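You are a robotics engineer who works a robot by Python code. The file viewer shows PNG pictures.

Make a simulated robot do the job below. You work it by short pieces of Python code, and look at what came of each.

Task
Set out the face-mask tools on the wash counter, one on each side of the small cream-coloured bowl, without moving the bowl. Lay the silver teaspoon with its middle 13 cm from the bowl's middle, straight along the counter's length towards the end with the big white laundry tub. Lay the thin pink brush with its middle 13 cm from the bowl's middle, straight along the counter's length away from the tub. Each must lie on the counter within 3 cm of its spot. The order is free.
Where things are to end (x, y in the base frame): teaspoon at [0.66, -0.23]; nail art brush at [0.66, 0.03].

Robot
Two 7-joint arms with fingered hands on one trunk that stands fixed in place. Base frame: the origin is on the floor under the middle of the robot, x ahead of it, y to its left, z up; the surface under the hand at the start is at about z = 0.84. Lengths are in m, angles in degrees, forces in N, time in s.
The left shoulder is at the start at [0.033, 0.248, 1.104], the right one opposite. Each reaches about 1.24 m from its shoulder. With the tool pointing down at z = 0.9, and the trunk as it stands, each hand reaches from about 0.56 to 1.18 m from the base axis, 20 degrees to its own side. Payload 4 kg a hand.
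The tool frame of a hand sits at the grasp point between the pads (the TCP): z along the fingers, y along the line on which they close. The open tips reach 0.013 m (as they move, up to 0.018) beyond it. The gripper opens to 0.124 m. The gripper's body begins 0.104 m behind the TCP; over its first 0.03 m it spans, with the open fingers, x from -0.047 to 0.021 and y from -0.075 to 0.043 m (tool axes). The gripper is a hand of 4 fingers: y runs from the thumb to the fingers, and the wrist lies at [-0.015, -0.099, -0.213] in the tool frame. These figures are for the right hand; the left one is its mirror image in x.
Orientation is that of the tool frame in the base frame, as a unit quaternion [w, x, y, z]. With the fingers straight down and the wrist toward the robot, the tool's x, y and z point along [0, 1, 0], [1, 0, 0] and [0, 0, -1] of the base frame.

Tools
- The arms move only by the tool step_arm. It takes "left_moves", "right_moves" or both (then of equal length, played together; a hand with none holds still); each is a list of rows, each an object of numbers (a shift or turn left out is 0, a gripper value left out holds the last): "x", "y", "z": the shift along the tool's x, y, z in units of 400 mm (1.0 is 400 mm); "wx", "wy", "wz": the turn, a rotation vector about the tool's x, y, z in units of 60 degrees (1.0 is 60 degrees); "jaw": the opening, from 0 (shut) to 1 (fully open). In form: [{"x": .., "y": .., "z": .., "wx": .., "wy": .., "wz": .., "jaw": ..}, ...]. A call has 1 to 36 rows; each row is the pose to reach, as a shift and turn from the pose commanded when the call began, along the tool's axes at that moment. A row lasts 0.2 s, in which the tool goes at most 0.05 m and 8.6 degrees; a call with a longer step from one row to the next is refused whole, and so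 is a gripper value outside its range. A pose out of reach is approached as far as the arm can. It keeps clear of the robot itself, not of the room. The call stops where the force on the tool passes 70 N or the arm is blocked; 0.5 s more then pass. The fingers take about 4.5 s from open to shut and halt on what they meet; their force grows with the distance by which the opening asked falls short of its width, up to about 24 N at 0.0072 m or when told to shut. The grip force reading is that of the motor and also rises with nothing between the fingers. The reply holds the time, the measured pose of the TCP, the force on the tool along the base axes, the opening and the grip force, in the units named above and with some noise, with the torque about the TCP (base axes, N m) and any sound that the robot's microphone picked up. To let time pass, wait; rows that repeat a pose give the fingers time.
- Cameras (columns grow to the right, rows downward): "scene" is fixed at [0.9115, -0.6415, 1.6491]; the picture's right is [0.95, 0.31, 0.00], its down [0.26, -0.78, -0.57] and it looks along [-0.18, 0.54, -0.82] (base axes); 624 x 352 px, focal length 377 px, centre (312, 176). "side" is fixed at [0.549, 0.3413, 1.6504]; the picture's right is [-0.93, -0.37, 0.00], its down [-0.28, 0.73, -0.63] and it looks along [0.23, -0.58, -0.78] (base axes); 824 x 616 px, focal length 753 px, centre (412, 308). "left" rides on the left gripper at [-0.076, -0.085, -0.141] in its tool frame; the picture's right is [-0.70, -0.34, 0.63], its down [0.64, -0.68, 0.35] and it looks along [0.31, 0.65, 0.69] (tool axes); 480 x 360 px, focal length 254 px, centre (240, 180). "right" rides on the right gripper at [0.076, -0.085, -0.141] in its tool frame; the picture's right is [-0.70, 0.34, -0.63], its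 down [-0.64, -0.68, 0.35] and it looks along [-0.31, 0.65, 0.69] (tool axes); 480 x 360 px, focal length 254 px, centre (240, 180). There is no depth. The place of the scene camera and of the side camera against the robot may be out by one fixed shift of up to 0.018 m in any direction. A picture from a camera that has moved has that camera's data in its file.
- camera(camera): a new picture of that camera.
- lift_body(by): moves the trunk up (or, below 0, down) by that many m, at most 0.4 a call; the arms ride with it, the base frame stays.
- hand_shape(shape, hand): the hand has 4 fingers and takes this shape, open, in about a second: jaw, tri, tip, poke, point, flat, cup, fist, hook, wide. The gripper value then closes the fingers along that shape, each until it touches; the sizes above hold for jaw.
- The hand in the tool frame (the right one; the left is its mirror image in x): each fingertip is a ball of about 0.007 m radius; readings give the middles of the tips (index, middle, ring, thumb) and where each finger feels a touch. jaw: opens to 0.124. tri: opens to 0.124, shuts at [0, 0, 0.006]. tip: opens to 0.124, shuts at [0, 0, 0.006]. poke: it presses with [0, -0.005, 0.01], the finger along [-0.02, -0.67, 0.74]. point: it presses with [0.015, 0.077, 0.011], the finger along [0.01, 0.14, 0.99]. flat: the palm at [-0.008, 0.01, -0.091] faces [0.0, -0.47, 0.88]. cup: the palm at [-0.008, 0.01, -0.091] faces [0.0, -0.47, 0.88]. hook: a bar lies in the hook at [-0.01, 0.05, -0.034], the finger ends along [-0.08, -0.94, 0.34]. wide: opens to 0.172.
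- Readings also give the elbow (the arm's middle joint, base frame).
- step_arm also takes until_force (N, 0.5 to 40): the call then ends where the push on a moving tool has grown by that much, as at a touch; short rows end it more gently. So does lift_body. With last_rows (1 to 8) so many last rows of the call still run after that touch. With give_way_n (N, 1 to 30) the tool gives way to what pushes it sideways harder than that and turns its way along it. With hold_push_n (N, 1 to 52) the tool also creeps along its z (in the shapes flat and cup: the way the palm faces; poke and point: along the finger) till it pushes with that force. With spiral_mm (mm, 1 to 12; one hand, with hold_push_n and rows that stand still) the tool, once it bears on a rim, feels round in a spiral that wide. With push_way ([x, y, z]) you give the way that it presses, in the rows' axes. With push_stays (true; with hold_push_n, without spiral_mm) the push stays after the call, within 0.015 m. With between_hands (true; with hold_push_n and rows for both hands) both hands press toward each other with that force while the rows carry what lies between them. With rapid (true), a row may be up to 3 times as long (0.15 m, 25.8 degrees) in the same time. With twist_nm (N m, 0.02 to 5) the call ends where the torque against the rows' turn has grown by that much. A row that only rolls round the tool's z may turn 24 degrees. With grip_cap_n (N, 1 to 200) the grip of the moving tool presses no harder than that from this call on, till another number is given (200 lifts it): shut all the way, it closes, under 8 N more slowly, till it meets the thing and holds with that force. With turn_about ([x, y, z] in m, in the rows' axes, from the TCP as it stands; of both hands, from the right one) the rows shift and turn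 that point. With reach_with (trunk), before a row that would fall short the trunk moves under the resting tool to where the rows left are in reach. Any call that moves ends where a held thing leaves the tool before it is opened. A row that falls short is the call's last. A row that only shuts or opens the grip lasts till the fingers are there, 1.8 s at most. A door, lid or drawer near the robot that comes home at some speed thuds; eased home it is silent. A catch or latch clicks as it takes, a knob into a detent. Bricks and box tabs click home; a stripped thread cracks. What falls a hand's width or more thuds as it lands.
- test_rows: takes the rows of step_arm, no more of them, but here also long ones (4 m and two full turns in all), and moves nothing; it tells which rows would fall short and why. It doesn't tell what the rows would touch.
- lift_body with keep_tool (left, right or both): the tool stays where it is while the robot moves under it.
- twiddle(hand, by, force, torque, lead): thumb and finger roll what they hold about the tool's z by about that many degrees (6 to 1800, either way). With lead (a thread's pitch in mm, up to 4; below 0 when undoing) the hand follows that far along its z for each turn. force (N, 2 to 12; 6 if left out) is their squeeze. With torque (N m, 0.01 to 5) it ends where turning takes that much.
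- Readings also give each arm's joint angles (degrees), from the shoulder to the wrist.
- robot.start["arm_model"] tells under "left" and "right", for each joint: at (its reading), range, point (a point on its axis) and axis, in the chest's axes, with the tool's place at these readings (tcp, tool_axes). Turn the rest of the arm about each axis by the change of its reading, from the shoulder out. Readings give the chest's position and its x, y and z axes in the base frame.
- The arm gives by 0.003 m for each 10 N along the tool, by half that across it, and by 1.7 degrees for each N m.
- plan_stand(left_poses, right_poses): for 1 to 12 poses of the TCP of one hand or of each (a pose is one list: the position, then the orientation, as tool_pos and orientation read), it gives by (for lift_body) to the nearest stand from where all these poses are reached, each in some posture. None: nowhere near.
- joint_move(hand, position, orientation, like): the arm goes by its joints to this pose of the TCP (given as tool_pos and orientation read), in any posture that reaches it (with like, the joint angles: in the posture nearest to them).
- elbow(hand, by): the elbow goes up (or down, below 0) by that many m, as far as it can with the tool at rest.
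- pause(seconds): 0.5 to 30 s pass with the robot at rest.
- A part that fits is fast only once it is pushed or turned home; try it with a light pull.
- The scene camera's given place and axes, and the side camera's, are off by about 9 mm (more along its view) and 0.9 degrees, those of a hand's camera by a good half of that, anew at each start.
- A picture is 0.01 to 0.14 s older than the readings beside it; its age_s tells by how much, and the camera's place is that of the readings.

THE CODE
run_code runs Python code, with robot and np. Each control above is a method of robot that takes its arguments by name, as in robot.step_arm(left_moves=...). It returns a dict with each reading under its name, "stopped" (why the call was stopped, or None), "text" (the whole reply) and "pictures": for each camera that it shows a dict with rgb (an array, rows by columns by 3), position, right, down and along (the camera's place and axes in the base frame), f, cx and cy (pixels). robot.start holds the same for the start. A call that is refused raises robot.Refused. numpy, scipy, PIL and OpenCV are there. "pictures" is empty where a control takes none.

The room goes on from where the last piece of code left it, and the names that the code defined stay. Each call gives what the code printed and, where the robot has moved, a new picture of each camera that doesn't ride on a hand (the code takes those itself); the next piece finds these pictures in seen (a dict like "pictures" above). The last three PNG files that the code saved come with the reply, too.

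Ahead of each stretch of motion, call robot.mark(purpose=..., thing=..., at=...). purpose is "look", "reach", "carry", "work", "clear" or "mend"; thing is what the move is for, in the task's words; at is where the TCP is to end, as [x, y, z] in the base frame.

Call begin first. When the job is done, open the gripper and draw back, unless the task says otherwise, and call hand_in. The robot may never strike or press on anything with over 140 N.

Request:
begin()

```text
The code runs in /workdir/runs/start0.
time_s: 0.0
left_tool_pos: [0.785, 0.1562, 1.0083]
left_orientation: [-0.002, 0.708, 0.707, -0.001]
left_wrist_force: [0.6, 0.5, 0.1]
left_ft_torque: [0.01, -0.02, 0.01]
left_finger_gap: 0.1235
left_gripper_force: 0.1
left_shape: jaw
left_fingertips: [[-0.0084, 0.0686, 0.0052], [0.0091, 0.0692, 0.0045], [0.0252, 0.0703, -0.0006], [-0.0002, -0.069, 0.0007]]
left_joint angles: [67.8, 26.2, -35.2, 105.9, 36.7, -108.9, 40.8]
left_elbow: [0.4649, 0.4607, 0.9058]
right_tool_pos: [0.5551, -0.3051, 1.1109]
right_orientation: [0.0, 0.707, 0.707, -0.002]
right_wrist_force: [0.4, -0.2, -0.5]
right_ft_torque: [0.0, -0.03, -0.01]
right_finger_gap: 0.1239
right_gripper_force: 0.0
right_shape: jaw
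right_fingertips: [[0.0082, 0.0697, 0.0047], [-0.0092, 0.0692, 0.0052], [-0.0257, 0.0701, -0.0001], [-0.0002, -0.0692, 0.0009]]
right_joint angles: [74.9, 55.9, -30.7, 131.5, 71.0, -112.5, 55.7]
right_elbow: [0.3315, -0.6689, 1.02]
trunk travel left (down, up): [-0.265, 0.213]
chest position: [-0.0009, -0.0014, 1.1073]
chest axes: [[0.9934, 0.0002, -0.1146], [0.0, 1.0, 0.0015], [0.1146, -0.0015, 0.9934]]
at 0 s; pictures: scene, side
```

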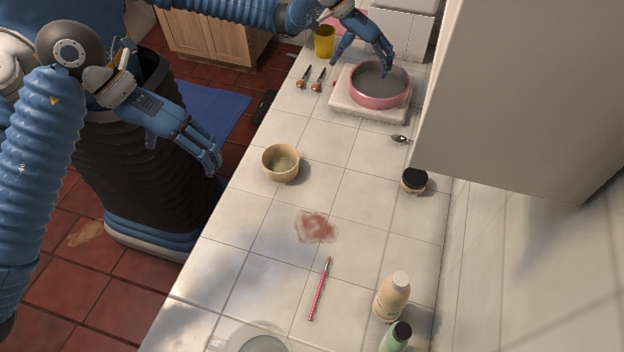

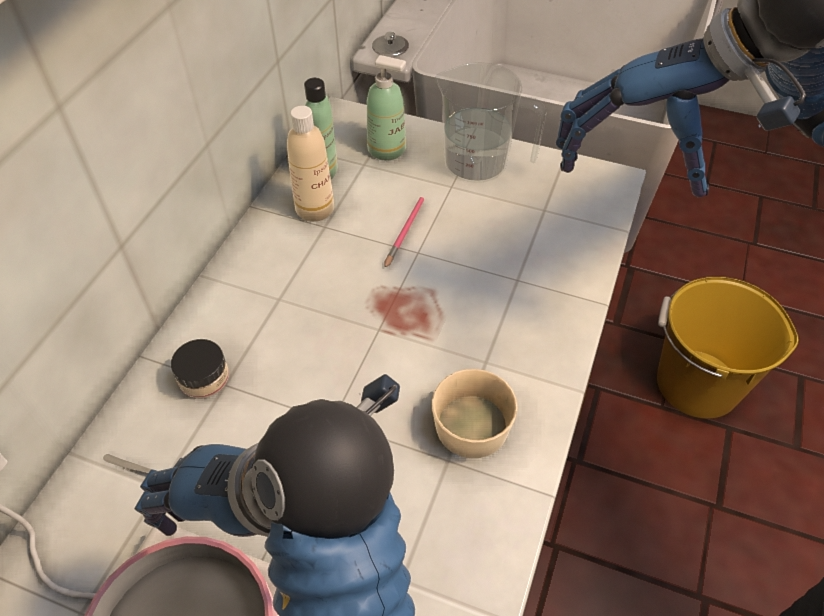

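```python
from PIL import Image
import cv2
print(robot.start.keys())
print(robot.start['arm_model'])
pics={}
for c in ['scene','side','left','right']:
    r=robot.camera(camera=c)
    p=r['pictures'][c]; pics[c]=p
    print(c,{k:(v if k!='rgb' else v.shape) for k,v in p.items()})
def save(p,name,scale=2,box=None):
    im=Image.fromarray(p['rgb'])
    if box: im=im.crop(box)
    im=im.resize((int(im.width*scale),int(im.height*scale)),Image.LANCZOS); im.save(name)
save(pics['scene'],'scene.png',2.5)
save(pics['left'],'left.png',2.5)
save(pics['right'],'right.png',2.5)
```

```text
dict_keys(['stopped', 'text', 'time_s', 'left_tool_pos', 'left_orientation', 'left_wrist_force', 'left_ft_torque', 'left_finger_gap', 'left_gripper_force', 'left_shape', 'left_fingertips', 'left_joint angles', 'left_elbow', 'right_tool_pos', 'right_orientation', 'right_wrist_force', 'right_ft_torque', 'right_finger_gap', 'right_gripper_force', 'right_shape', 'right_fingertips', 'right_joint angles', 'right_elbow', 'trunk travel left (down, up)', 'chest position', 'chest axes', 'pictures', 'arm_model'])
{'left': {'at': [67.78, 26.22, -35.17, 105.88, 36.75, -108.88, 40.79], 'range': [[-66.0, 170.0], [-23.0, 147.0], [-147.0, 147.0], [2.0, 144.0], [-164.0, 164.0], [-115.0, 115.0], [-172.0, 172.0]], 'point': [[0.0341, 0.1644, 0.0013], [0.0341, 0.2497, 0.0012], [0.1639, 0.3185, -0.0512], [0.4867, 0.4602, -0.1491], [0.5664, 0.3758, -0.042], [0.6619, 0.1745, 0.1964], [0.7, 0.1744, 0.1567]], 'axis': [[-0.0002, -1.0, 0.0015], [0.3734, 0.0013, 0.9277], [-0.8323, -0.4411, 0.3356], [0.1198, -0.7343, -0.6681], [-0.2928, 0.6169, -0.7305], [-0.4716, -0.7578, -0.4509], [-0.6923, 0.0015, 0.7216]], 'slides': [False, False, False, False, False, False, False], 'tcp': [0.7856, 0.1591, -0.0035], 'tool_axes': [[0.0002,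 1.0, -0.0019], [0.9929, 0.0, 0.1186], [0.1186, -0.0019, -0.9929]]}, 'right': {'at': [74.95, 55.9, -30.75, 131.49, 71.02, -112.5, 55.65], 'range': [[-66.0, 170.0], [-23.0, 147.0], [-147.0, 147.0], [2.0, 144.0], [-164.0, 164.0], [-115.0, 115.0], [-172.0, 172.0]], 'point': [[0.034, -0.1611, 0.0018], [0.034, -0.2464, 0.0019], [0.1186, -0.3757, -0.0202], [0.3389, -0.6666, -0.0453], [0.3861, -0.565, 0.0659], [0.4225, -0.3156, 0.2733], [0.4605, -0.3156, 0.2336]], 'axis': [[-0.0002, -1.0, 0.0015], [-0.2547, -0.0014, -0.967], [0.5421, -0.8283, -0.1416], [-0.558, -0.4808, 0.6763], [0.1115, 0.7642, 0.6353], [0.596, -0.5629, 0.5726], [0.6919, -0.0017, -0.7219]], 'slides': [False, False, False, False, False, False, False], 'tcp': [0.546, -0.301, 0.0732], 'tool_axes': [[0.0001, 1.0, -0.0022], [0.993, 0.0002, 0.1181], [0.1181, -0.0022, -0.993]]}}
scene {'position': array([ 0.9115, -0.6415,  1.6491]), 'right': array([0.9497, 0.3133, 0.    ]), 'down': array([ 0.2569, -0.7787, -0.5725]), 'along': array([-0.1793,  0.5436, -0.8199]), 'f': 377.2, 'cx': 312.0, 'cy': 176.0, 'age_s': 0.043, 'rgb': (352, 624, 3)}
side {'position': array([0.549 , 0.3413, 1.6504]), 'right': array([-0.9308, -0.3656,  0.    ]), 'down': array([-0.2849,  0.7253, -0.6267]), 'along': array([ 0.2292, -0.5833, -0.7792]), 'f': 753.4, 'cx': 412.0, 'cy': 308.0, 'age_s': 0.02, 'rgb': (616, 824, 3)}
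left {'position': array([0.6987, 0.08  , 1.1496]), 'right': array([-0.3371, -0.6953, -0.6348]), 'down': array([-0.6821,  0.6451, -0.3444]), 'along': array([ 0.6489,  0.3169, -0.6917]), 'f': 254.3, 'cx': 240.0, 'cy': 180.0, 'age_s': 0.026, 'rgb': (360, 480, 3)}
right {'position': array([ 0.4706, -0.2277,  1.2514]), 'right': array([ 0.3375, -0.6967,  0.6329]), 'down': array([-0.6823, -0.6443, -0.3454]), 'along': array([ 0.6485, -0.3153, -0.6928]), 'f': 254.3, 'cx': 240.0, 'cy': 180.0, 'age_s': 0.026, 'rgb': (360, 480, 3)}
at 0 s; pictures: scene.png, left.png, right.png
```

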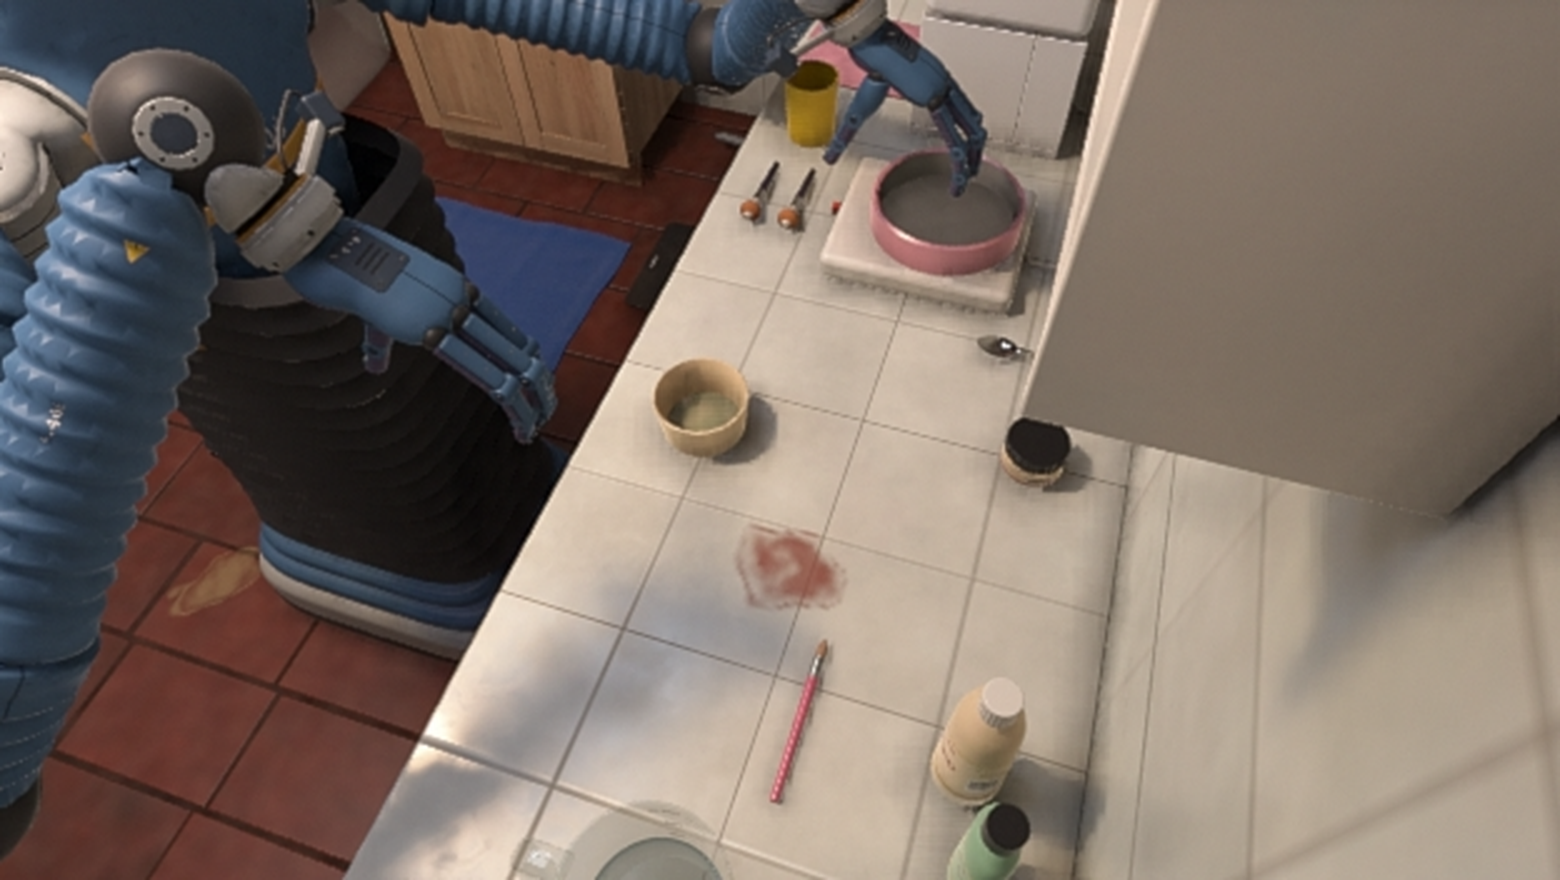

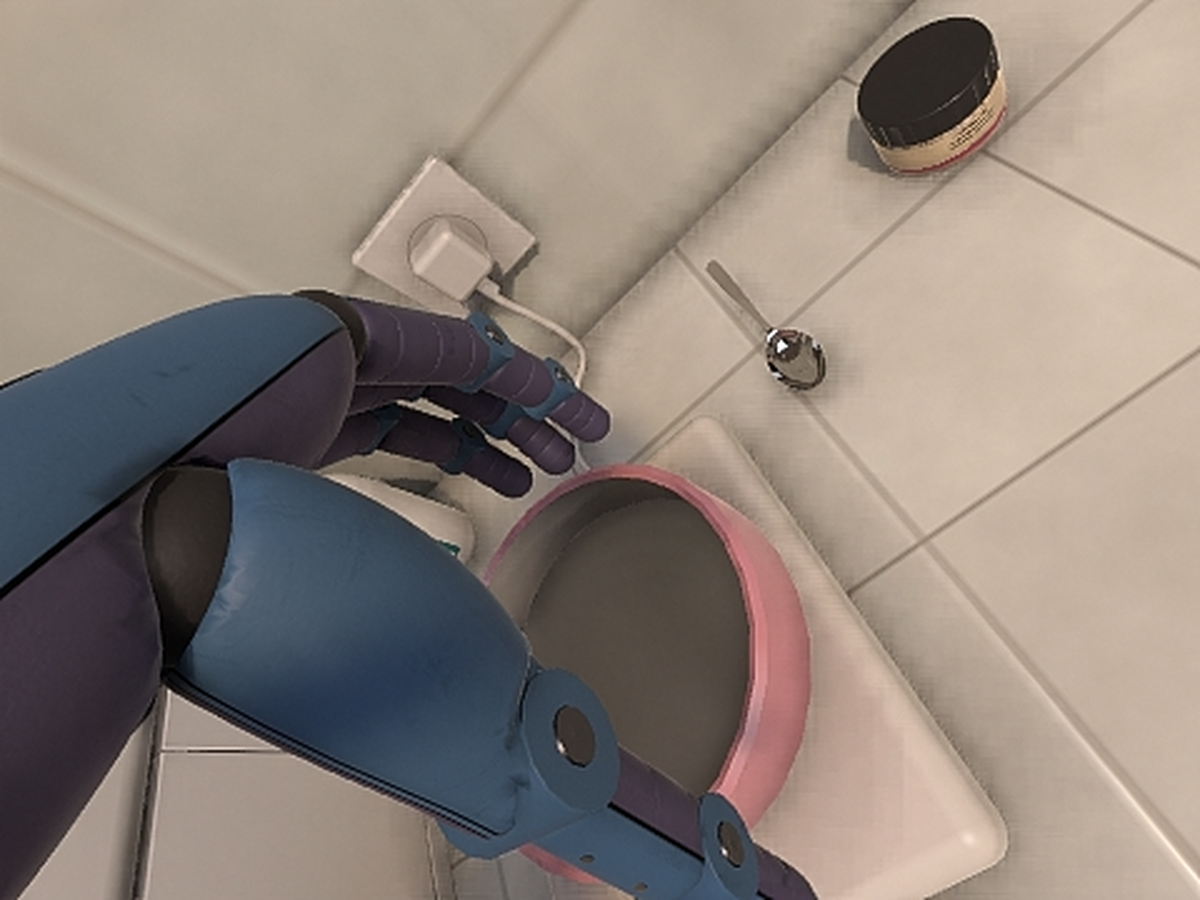

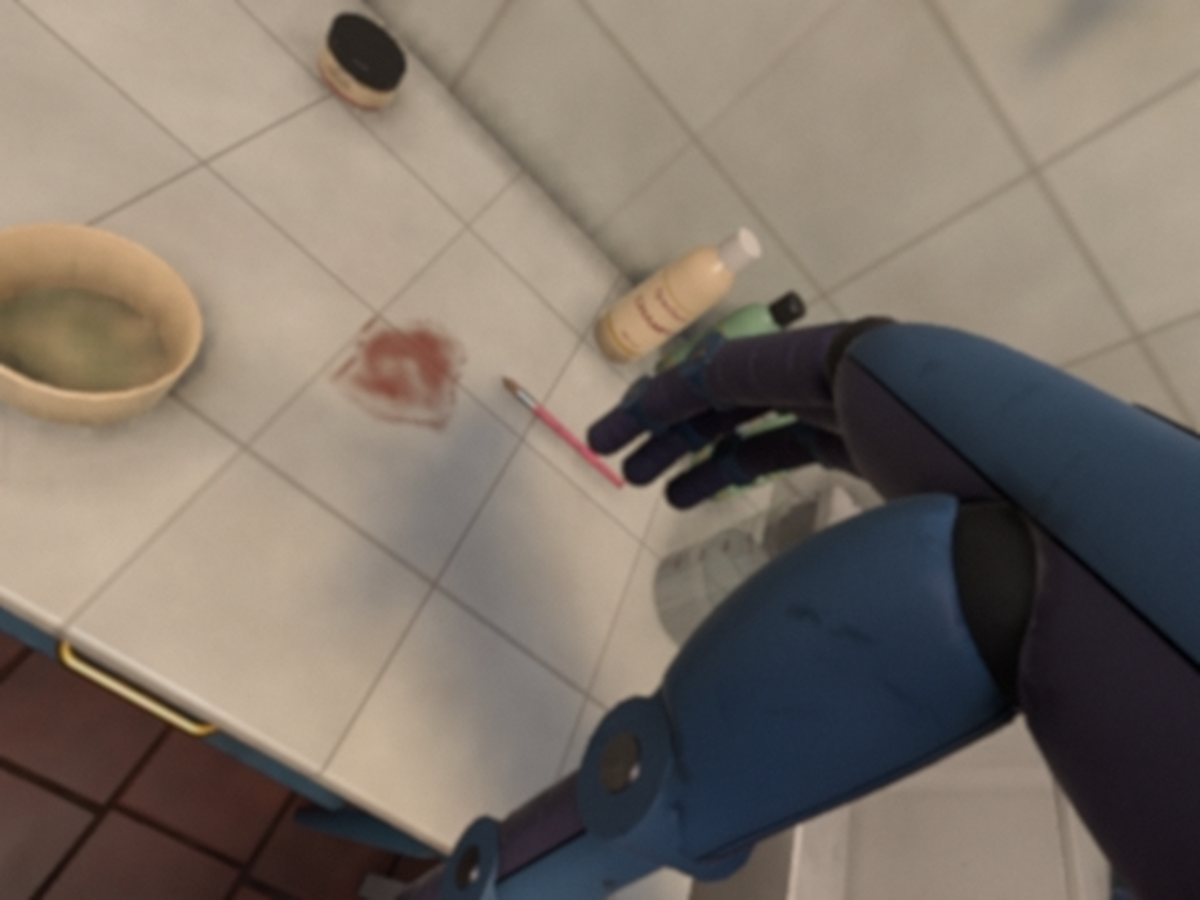

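```python
save(pics['side'],'side.png',2)
save(pics['left'],'a.png',8,(260,80,360,180))
save(pics['scene'],'b.png',6,(360,100,480,220))
def ray(p,u,v):
    d=p['along']+p['right']*(u-p['cx'])/p['f']+p['down']*(v-p['cy'])/p['f']
    return np.array(p['position']),d/np.linalg.norm(d)
def onz(p,u,v,z=0.84):
    o,d=ray(p,u,v); return o+d*(z-o[2])/d[2]
def proj(p,X):
    d=np.array(X)-p['position']; z=d@p['along']
    return np.array([p['cx']+p['f']*(d@p['right'])/z,p['cy']+p['f']*(d@p['down'])/z])
def tri(obs):
    A=np.zeros((3,3));b=np.zeros(3)
    for p,u,v in obs:
        o,d=ray(p,u,v);M=np.eye(3)-np.outer(d,d);A+=M;b+=M@o
    X=np.linalg.solve(A,b)
    return X,[np.round(proj(p,X)-[u,v],1) for p,u,v in obs]
np.set_printoptions(precision=4,suppress=True)
S,D,L,R=[pics[k] for k in ['scene','side','left','right']]
print('brush tip',onz(S,825/2.5,641/2.5),onz(D,386,267),onz(R,503/2.5,378/2.5))
print('brush end',onz(S,775/2.5,801/2.5),onz(D,422,198),onz(R,623/2.5,486/2.5))
print(tri([(S,825/2.5,641/2.5),(D,386,267),(R,503/2.5,378/2.5)]))
print(tri([(S,775/2.5,801/2.5),(D,422,198),(R,623/2.5,486/2.5)]))
print('spoon end',onz(L,711/2.5,263/2.5),onz(D,104,457))
print('spoon tip',onz(L,815/2.5,388/2.5),onz(S,978/2.5,341/2.5))
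print('bowl',onz(S,701/2.5,396/2.5,0.89),onz(D,474,406,0.89))
```

```text
brush tip [ 0.8434 -0.3043  0.84  ] [ 0.8501 -0.3223  0.84  ] [ 0.8403 -0.3023  0.84  ]
brush end [ 0.8445 -0.4516  0.84  ] [ 0.8536 -0.4766  0.84  ] [ 0.8418 -0.4526  0.84  ]
(array([ 0.8425, -0.3071,  0.8474]), [array([-0.6, -0.3]), array([0.6, 5.4]), array([ 3.9, -0.6])])
(array([ 0.8439, -0.455 ,  0.8497]), [array([-0.8,  0.4]), array([0.8, 5.8]), array([ 3.8, -1.3])])
spoon end [1.0478 0.0825 0.84  ] [1.0456 0.0807 0.84  ]
spoon tip [0.912  0.0867 0.84  ] [0.9042 0.0945 0.84  ]
bowl [ 0.6523 -0.1116  0.89  ] [ 0.6511 -0.1172  0.89  ]
at 0 s; pictures: side.png, a.png, b.png
```

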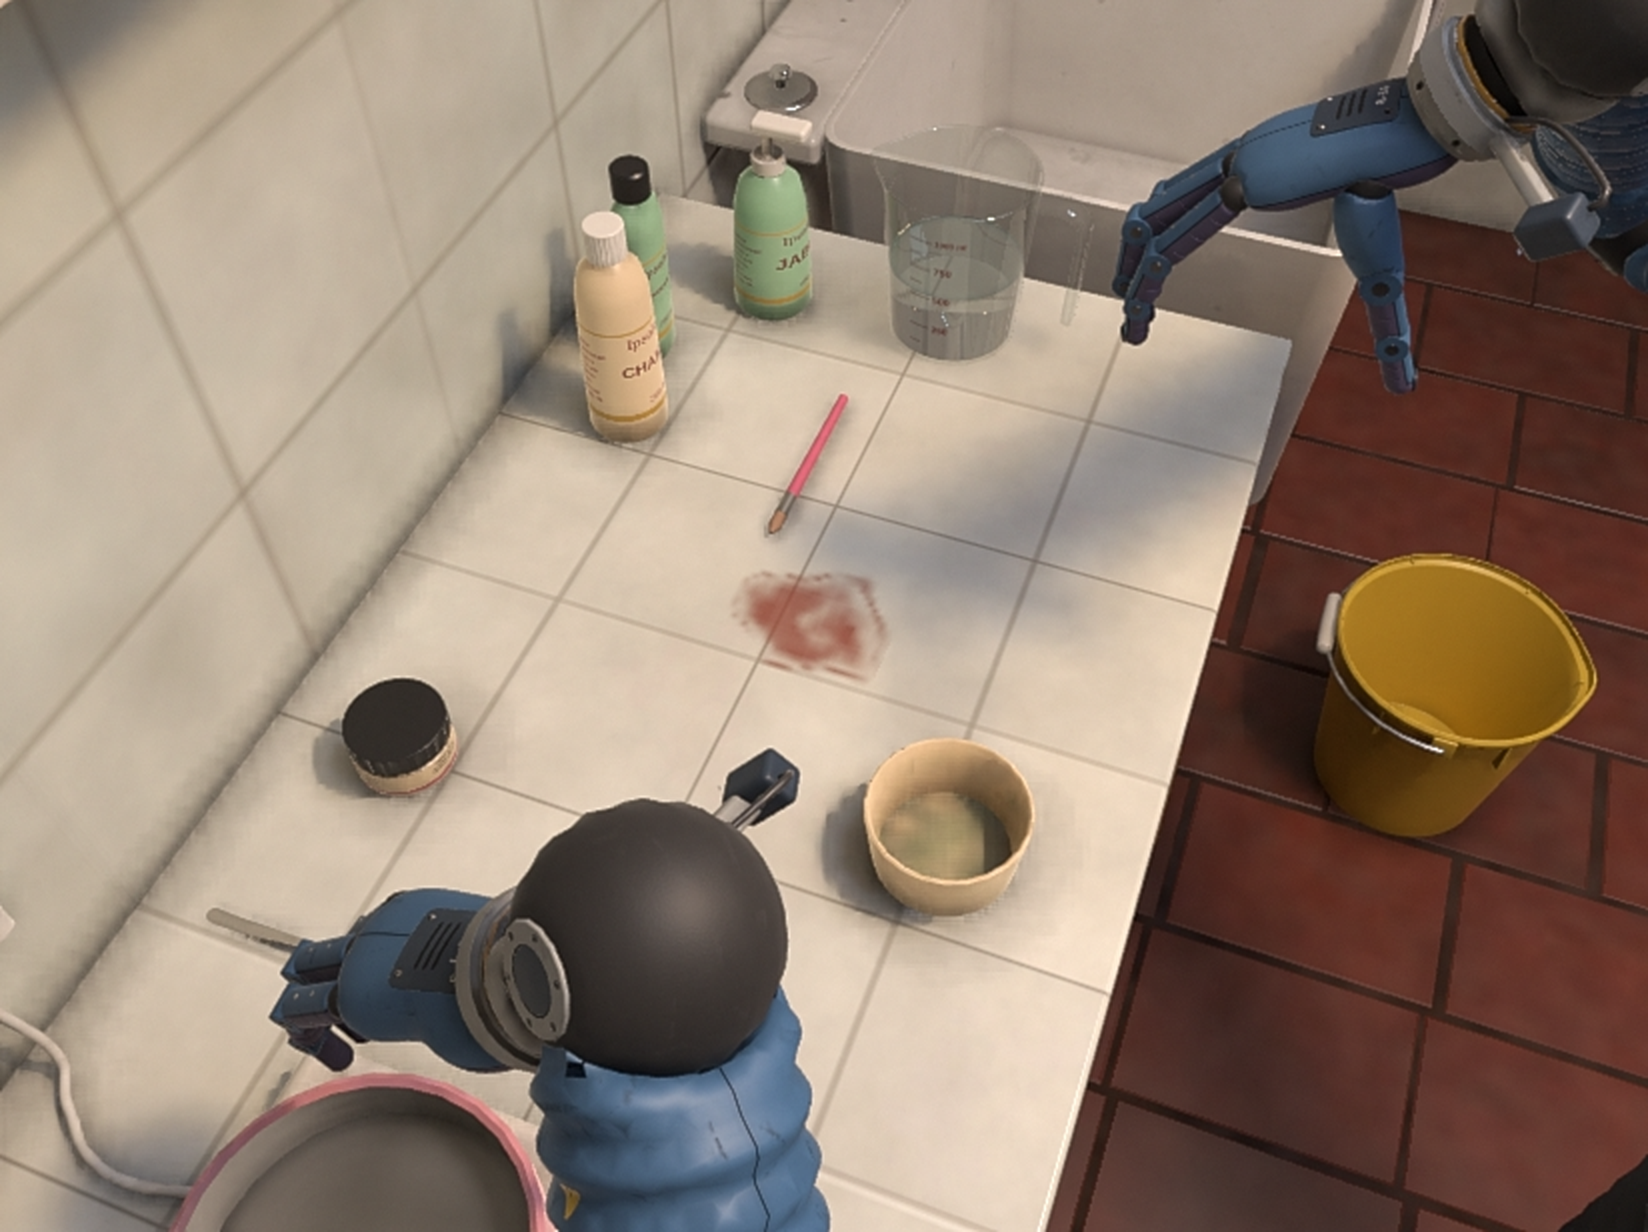

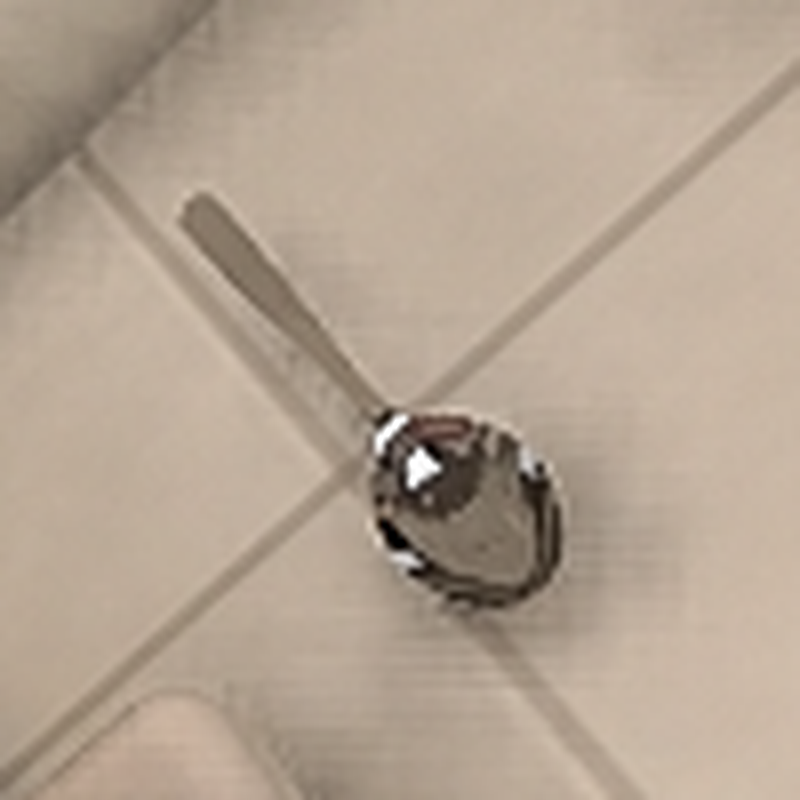

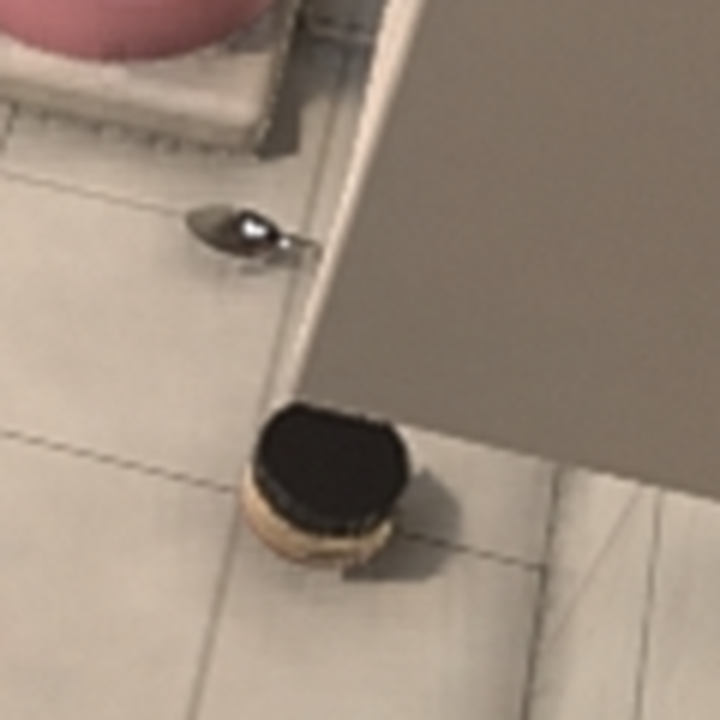

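```python
def top(p,x0,x1,y0,y1,z=0.84,res=0.001,grid=0.05):
    # image: up=+x, left=+y
    xs=np.arange(x1,x0,-res); ys=np.arange(y1,y0,-res)
    X,Y=np.meshgrid(xs,ys,indexing='ij')
    d=np.stack([X,Y,np.full_like(X,z)],-1)-p['position']
    zz=d@p['along']
    u=(p['cx']+p['f']*(d@p['right'])/zz-0.5).astype(np.float32); v=(p['cy']+p['f']*(d@p['down'])/zz-0.5).astype(np.float32)
    u[zz<=0]=-10
    im=cv2.remap(np.ascontiguousarray(p['rgb']),u,v,cv2.INTER_CUBIC)
    if grid:
        for gx in np.arange(np.ceil(x0/grid)*grid,x1,grid):
            r=int(round((x1-gx)/res)); cv2.line(im,(0,r),(12,r),(0,0,255),1); cv2.putText(im,'%.2f'%gx,(14,r+4),0,0.4,(0,0,255))
            for gy in np.arange(np.ceil(y0/grid)*grid,y1,grid):
                c=int(round((y1-gy)/res)); cv2.circle(im,(c,r),1,(0,0,255),-1)
        for gy in np.arange(np.ceil(y0/grid)*grid,y1,grid):
            c=int(round((y1-gy)/res)); cv2.line(im,(c,0),(c,12),(0,0,255),1); cv2.putText(im,'%.2f'%gy,(c-16,24),0,0.35,(0,0,255))
    return im
Image.fromarray(np.vstack([top(S,0.5,1.15,-0.7,0.45),top(D,0.5,1.15,-0.7,0.45)])).save('a.png')
Image.fromarray(np.vstack([top(L,0.5,1.15,-0.7,0.45),top(R,0.5,1.15,-0.7,0.45)])).save('b.png')
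```

```text
at 0 s; pictures: a.png, b.png
```

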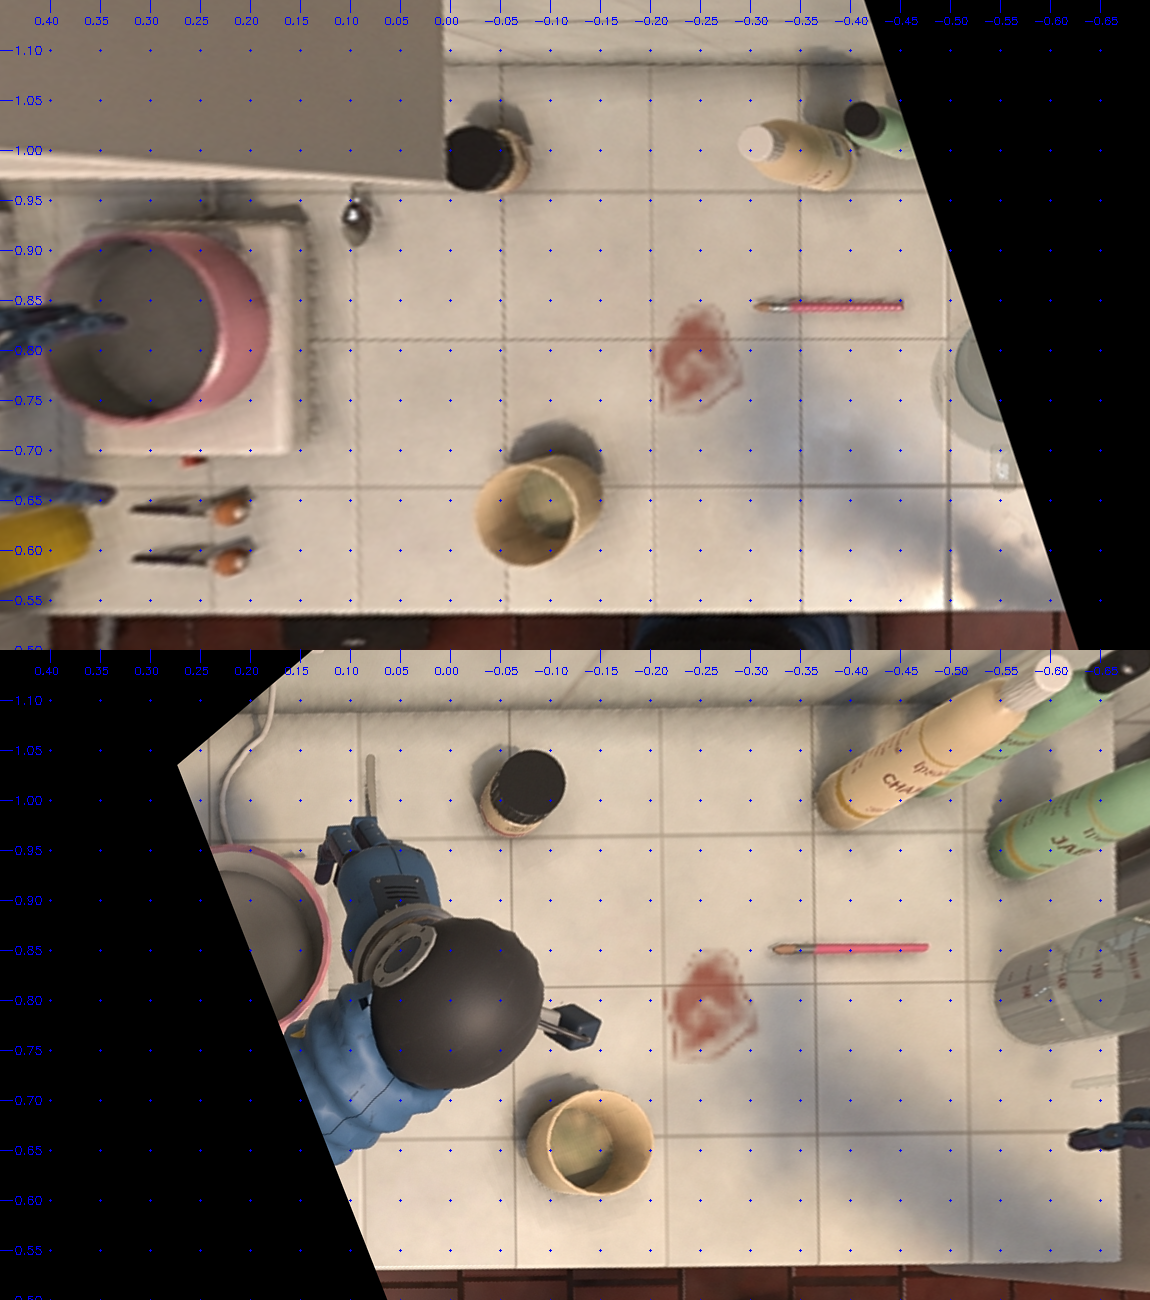

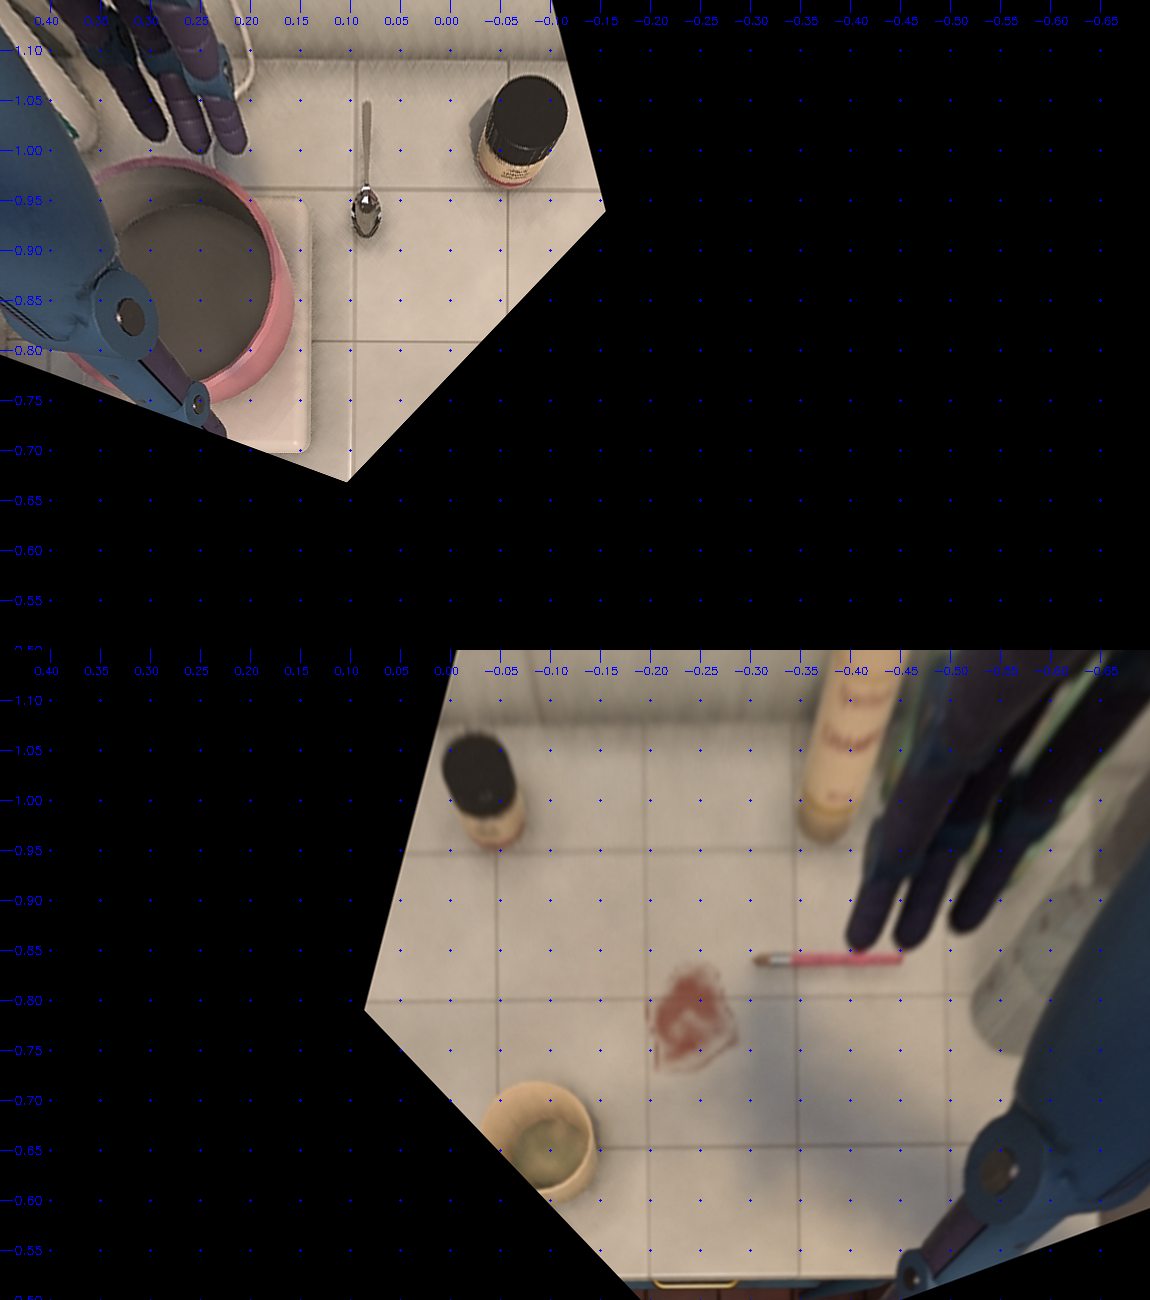

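```python
from scipy.spatial.transform import Rotation as Ro, Slerp
def onx(p,u,v,x):
    o,d=ray(p,u,v); return o+d*(x-o[0])/d[0]
cw=onx(S,578,207,1.087); print('cabinet at wall',cw,'front corner',onz(S,410,167,cw[2]))
for uv in [(435,155),(537,240),(353,260),(450,255)]: print('socket',onx(L,uv[0]/2.5,uv[1]/2.5,1.082))
for z in [0.9,0.92,0.94]: print('pan rim',z,onz(S,950/2.5,247/2.5,z),onz(L,745/2.5,570/2.5,z),onz(D,450/2,1085/2,z))
def Rq(q): return Ro.from_quat([q[1],q[2],q[3],q[0]])
def qR(r):
    q=r.as_quat(); return [q[3],q[0],q[1],q[2]]
R0=Ro.from_matrix(np.array([[0,1,0],[1,0,0],[0,0,-1]]).T)
def yaw(a): return Ro.from_euler('z',a,degrees=True)*R0
st=robot.start
cmd={h:[np.array(st[h+'_tool_pos']),Rq(st[h+'_orientation'])] for h in ['left','right']}
def torows(h,poses,base=None):
    p0,r0=base if base is not None else cmd[h]
    rows=[]
    for p,r,j in poses:
        d=r0.inv().apply(np.array(p)-p0)/0.4; w=(r0.inv()*r).as_rotvec(degrees=True)/60
        row=dict(x=d[0],y=d[1],z=d[2],wx=w[0],wy=w[1],wz=w[2])
        if j is not None: row['jaw']=j
        rows.append({k:float(v) for k,v in row.items()})
    return rows
t=robot.test_rows(right_moves=torows('right',[([0.845,-0.385,0.92],yaw(0),None),([0.845,-0.385,0.853],yaw(0),None),([0.82,-0.3,0.97],yaw(20),None),([0.66,0.03,0.97],yaw(90),None),([0.66,0.03,0.853],yaw(90),None)]))
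print(t)
t=robot.test_rows(left_moves=torows('left',[([0.98,0.083,0.98],yaw(-90),None),([0.98,0.083,0.853],yaw(-90),None),([0.95,0.05,0.97],yaw(-90),None),([0.66,-0.23,0.97],yaw(-90),None),([0.66,-0.23,0.853],yaw(-90),None)]))
print(t)
```

```text
cabinet at wall [ 1.087  -0.4012  1.3517] front corner [ 0.9341 -0.4041  1.3517]
socket [1.082  0.1521 1.0159]
socket [1.082  0.1529 0.9321]
socket [1.082  0.2336 1.0163]
socket [1.082  0.1957 0.9713]
pan rim 0.9 [0.8468 0.1681 0.9   ] [0.8214 0.1575 0.9   ] [0.8352 0.1358 0.9   ]
pan rim 0.92 [0.8486 0.1465 0.92  ] [0.8116 0.1513 0.92  ] [0.8276 0.1413 0.92  ]
pan rim 0.94 [0.8503 0.1248 0.94  ] [0.8018 0.1451 0.94  ] [0.8199 0.1468 0.94  ]
{'stopped': None, 'text': 'every row is in reach\nright fingertips at the last pose, as now bent (base frame): [[0.652, 0.102, 0.851], [0.669, 0.102, 0.851], [0.686, 0.103, 0.856], [0.66, -0.036, 0.855]]', 'every row is in reach': '', 'right fingertips at the last pose, as now bent (base frame)': [[0.652, 0.102, 0.851], [0.669, 0.102, 0.851], [0.686, 0.103, 0.856], [0.66, -0.036, 0.855]], 'pictures': {}}
{'stopped': None, 'text': 'every row is in reach\nleft fingertips at the last pose, as now bent (base frame): [[0.651, -0.298, 0.849], [0.668, -0.298, 0.849], [0.685, -0.299, 0.854], [0.659, -0.16, 0.853]]', 'every row is in reach': '', 'left fingertips at the last pose, as now bent (base frame)': [[0.651, -0.298, 0.849], [0.668, -0.298, 0.849], [0.685, -0.299, 0.854], [0.659, -0.16, 0.853]], 'pictures': {}}
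at 0 s; pictures: scene, side
```

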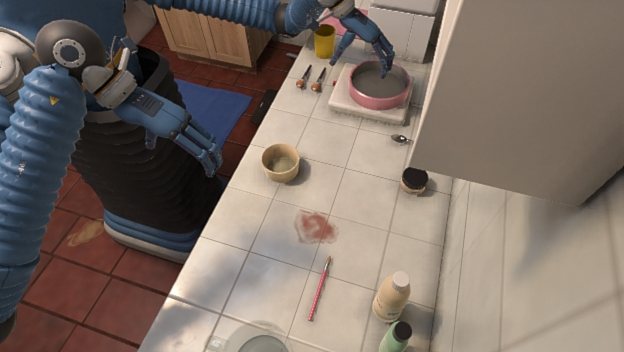

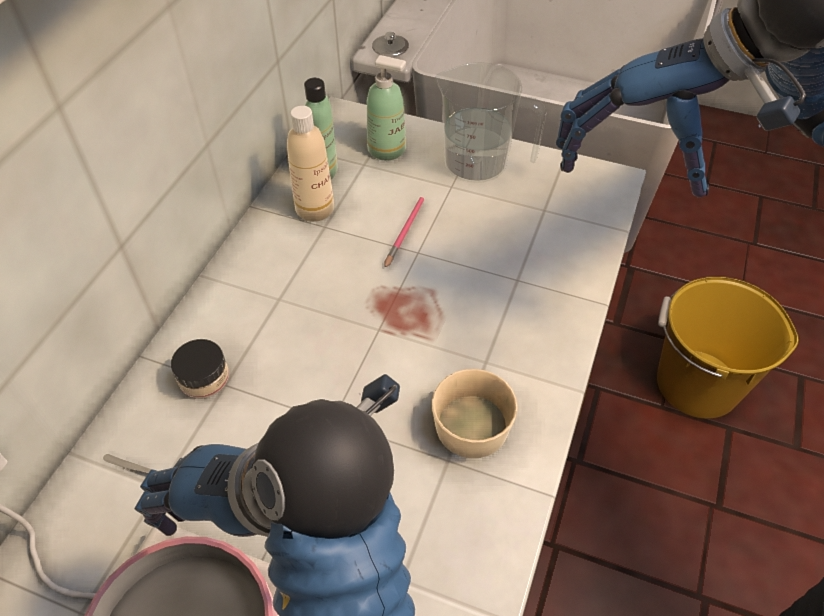

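```python
from math import comb
def bez(P,s):
    P=np.array(P,float);n=len(P)-1
    return sum(comb(n,i)*s**i*(1-s)**(n-i)*P[i] for i in range(n+1))
def ease(t): return 0.5-0.5*np.cos(np.pi*np.clip(t,0,1))
def path(P,r0,r1,n,j=None,rwin=(0,1),jwin=(0,1)):
    ss=np.linspace(0,1,400);pts=np.array([bez(P,s) for s in ss])
    al=np.r_[0,np.cumsum(np.linalg.norm(np.diff(pts,axis=0),axis=1))];al/=al[-1]
    sl=Slerp([0,1],Ro.concatenate([r0,r1]));out=[]
    for i in range(1,n+1):
        t=i/n; s=np.interp(ease(t),al,ss)
        jj=None if j is None else j[0]+(j[1]-j[0])*np.clip((t-jwin[0])/(jwin[1]-jwin[0]),0,1)
        out.append((bez(P,s),sl(ease((t-rwin[0])/(rwin[1]-rwin[0]))),jj))
    return out
def chk(h,poses):
    pp=[cmd[h][0]]+[p for p,_,_ in poses]; rr=[cmd[h][1]]+[r for _,r,_ in poses]
    print(h,'max step',max(np.linalg.norm(np.array(a)-b) for a,b in zip(pp[1:],pp[:-1])),max(np.degrees((a.inv()*b).magnitude()) for a,b in zip(rr[1:],rr[:-1])))
last=st
def go(left=None,right=None,**kw):
    global last
    a={}
    if left: a['left_moves']=torows('left',left)
    if right: a['right_moves']=torows('right',right)
    r=robot.step_arm(**a,**kw); last=r
    for h,ps in (('left',left),('right',right)):
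        if ps:
            if r['stopped']: cmd[h]=[np.array(r[h+'_tool_pos']),Rq(r[h+'_orientation'])]
            else: cmd[h]=[np.array(ps[-1][0],float),ps[-1][1]]
    print(r['text'])
    return r
def cam(c): return robot.camera(camera=c)['pictures'][c]
p0=cmd['right'][0]
tgt=np.array([0.844,-0.383,0.895])
ps=path([p0,p0+[0.12,-0.03,-0.02],tgt+[-0.01,0,0.12],tgt],cmd['right'][1],yaw(0),17,j=(1,0.28))
chk('right',ps)
robot.mark(purpose='reach',thing='thin pink brush',at=[0.844,-0.383,0.855])
r=go(right=ps)
R1=cam('right')
save(R1,'right.png',2.5)
Image.fromarray(top(R1,0.72,1.0,-0.55,-0.18,z=0.8445,res=0.0004)).save('a.png')
```

```text
right max step 0.036285209242283505 0.021149515933846612
time_s: 4.7
left_tool_pos: [0.7851, 0.156, 1.0085]
left_orientation: [-0.002, 0.708, 0.707, -0.001]
left_wrist_force: [-0.4, -0.7, 0.6]
left_ft_torque: [0.02, 0.0, 0.01]
left_finger_gap: 0.1237
left_gripper_force: 0.1
left_shape: jaw
left_fingertips: [[-0.0084, 0.0686, 0.0052], [0.0091, 0.0692, 0.0045], [0.0252, 0.0703, -0.0006], [-0.0002, -0.069, 0.0007]]
left_joint angles: [67.8, 26.2, -35.2, 105.9, 36.8, -109.0, 40.8]
left_elbow: [0.4659, 0.4601, 0.9044]
right_tool_pos: [0.845, -0.3794, 0.8967]
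right_orientation: [-0.001, 0.707, 0.707, 0.003]
right_wrist_force: [-0.7, -0.7, 0.5]
right_ft_torque: [0.04, 0.02, 0.04]
right_finger_gap: 0.036
right_gripper_force: 0.0
right_shape: jaw
right_fingertips: [[0.0083, 0.0255, 0.0046], [-0.0083, 0.0249, 0.0038], [-0.0252, 0.0251, 0.0003], [0.0001, -0.0254, 0.0072]]
right_joint angles: [70.4, 52.2, -52.0, 96.6, 54.0, -77.5, 35.8]
right_elbow: [0.3485, -0.644, 0.9767]
right joints allow a turn about the tool's z of: [140.0, -190.0]
trunk travel left (down, up): [-0.265, 0.213]
chest position: [-0.0004, -0.0014, 1.1061]
chest axes: [[0.9933, 0.0002, -0.1151], [0.0, 1.0, 0.0016], [0.1151, -0.0016, 0.9933]]
at 5 s; pictures: scene, side, right.png, a.png
```

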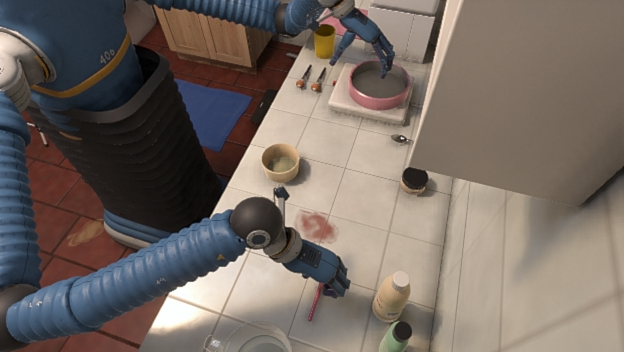

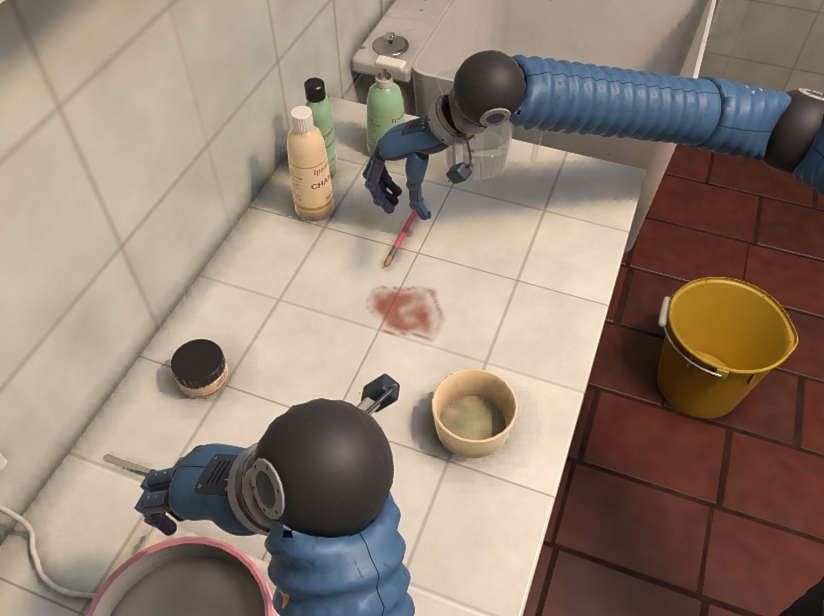

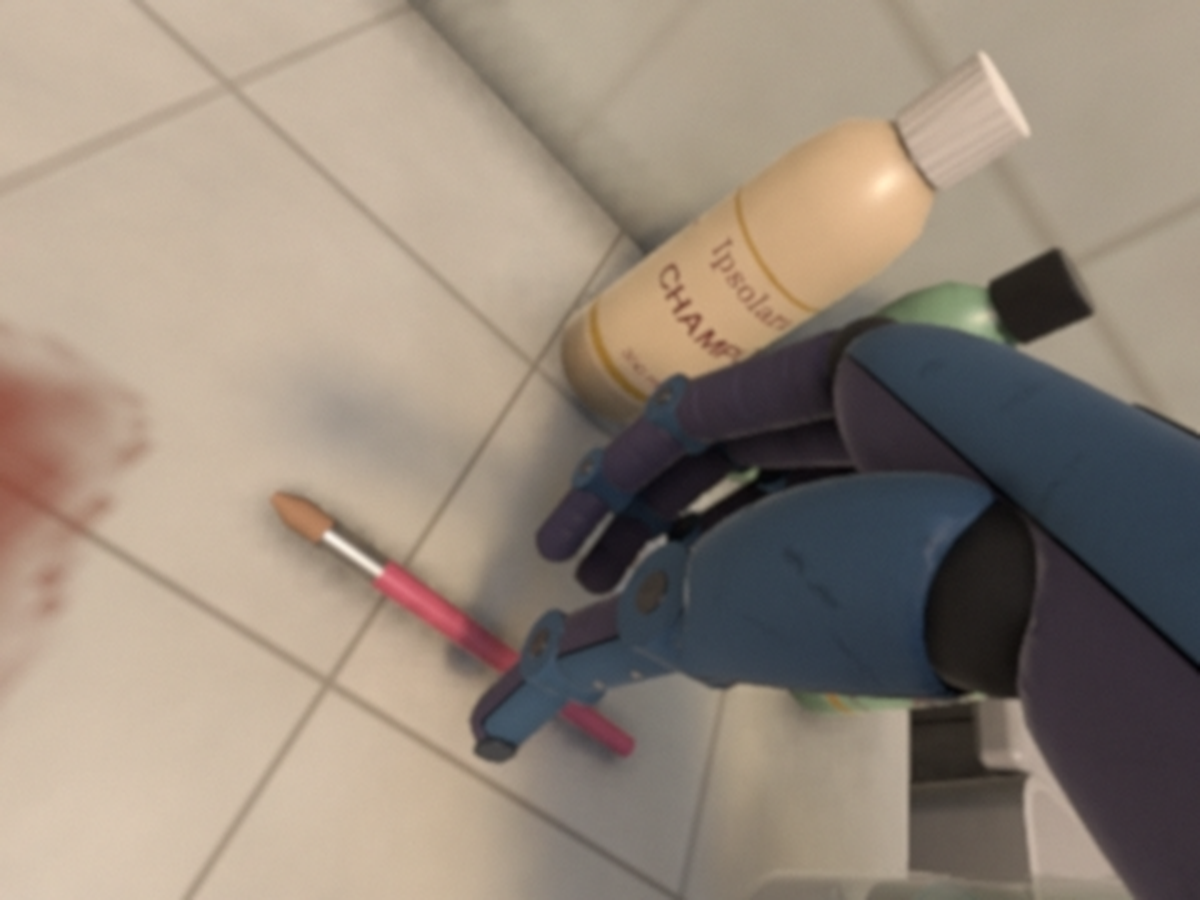

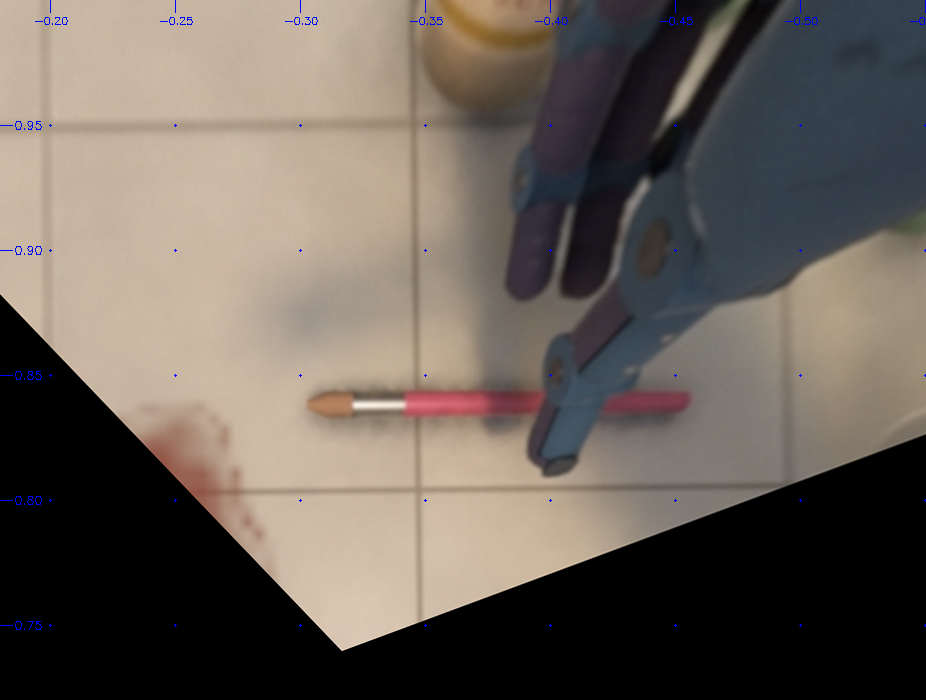

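```python
def tipsW(r,h): return Rq(r[h+'_orientation']).apply(np.array(r[h+'_fingertips']))+r[h+'_tool_pos']
def overlay(p,pts,name,box,scale,rad=0.007):
    im=np.array(Image.fromarray(p['rgb']).crop(box).resize(((box[2]-box[0])*scale,(box[3]-box[1])*scale),Image.LANCZOS))
    for X in pts:
        uv=(proj(p,X)-box[:2])*scale; z=(X-p['position'])@p['along']
        cv2.circle(im,(int(uv[0]),int(uv[1])),int(rad*p['f']/z*scale),(0,255,0),1);cv2.circle(im,(int(uv[0]),int(uv[1])),2,(0,255,0),-1)
    Image.fromarray(im).save(name)
rr=robot.camera(camera='right'); print(rr['text'])
R1=rr['pictures']['right']
rr=rr if 'right_tool_pos' in rr else last
T=tipsW(rr,'right'); print(T)
overlay(R1,T,'a.png',(160,180,290,320),7)
overlay(seen['side'],T,'b.png',(350,160,450,280),8)
overlay(seen['scene'],T,'c.png',(290,250,370,330),10)
```

```text
taken
[[ 0.8705 -0.3711  0.8922]
 [ 0.8699 -0.3877  0.8929]
 [ 0.8701 -0.4046  0.8963]
 [ 0.8196 -0.3793  0.8894]]
at 5 s; pictures: a.png, b.png, c.png
```

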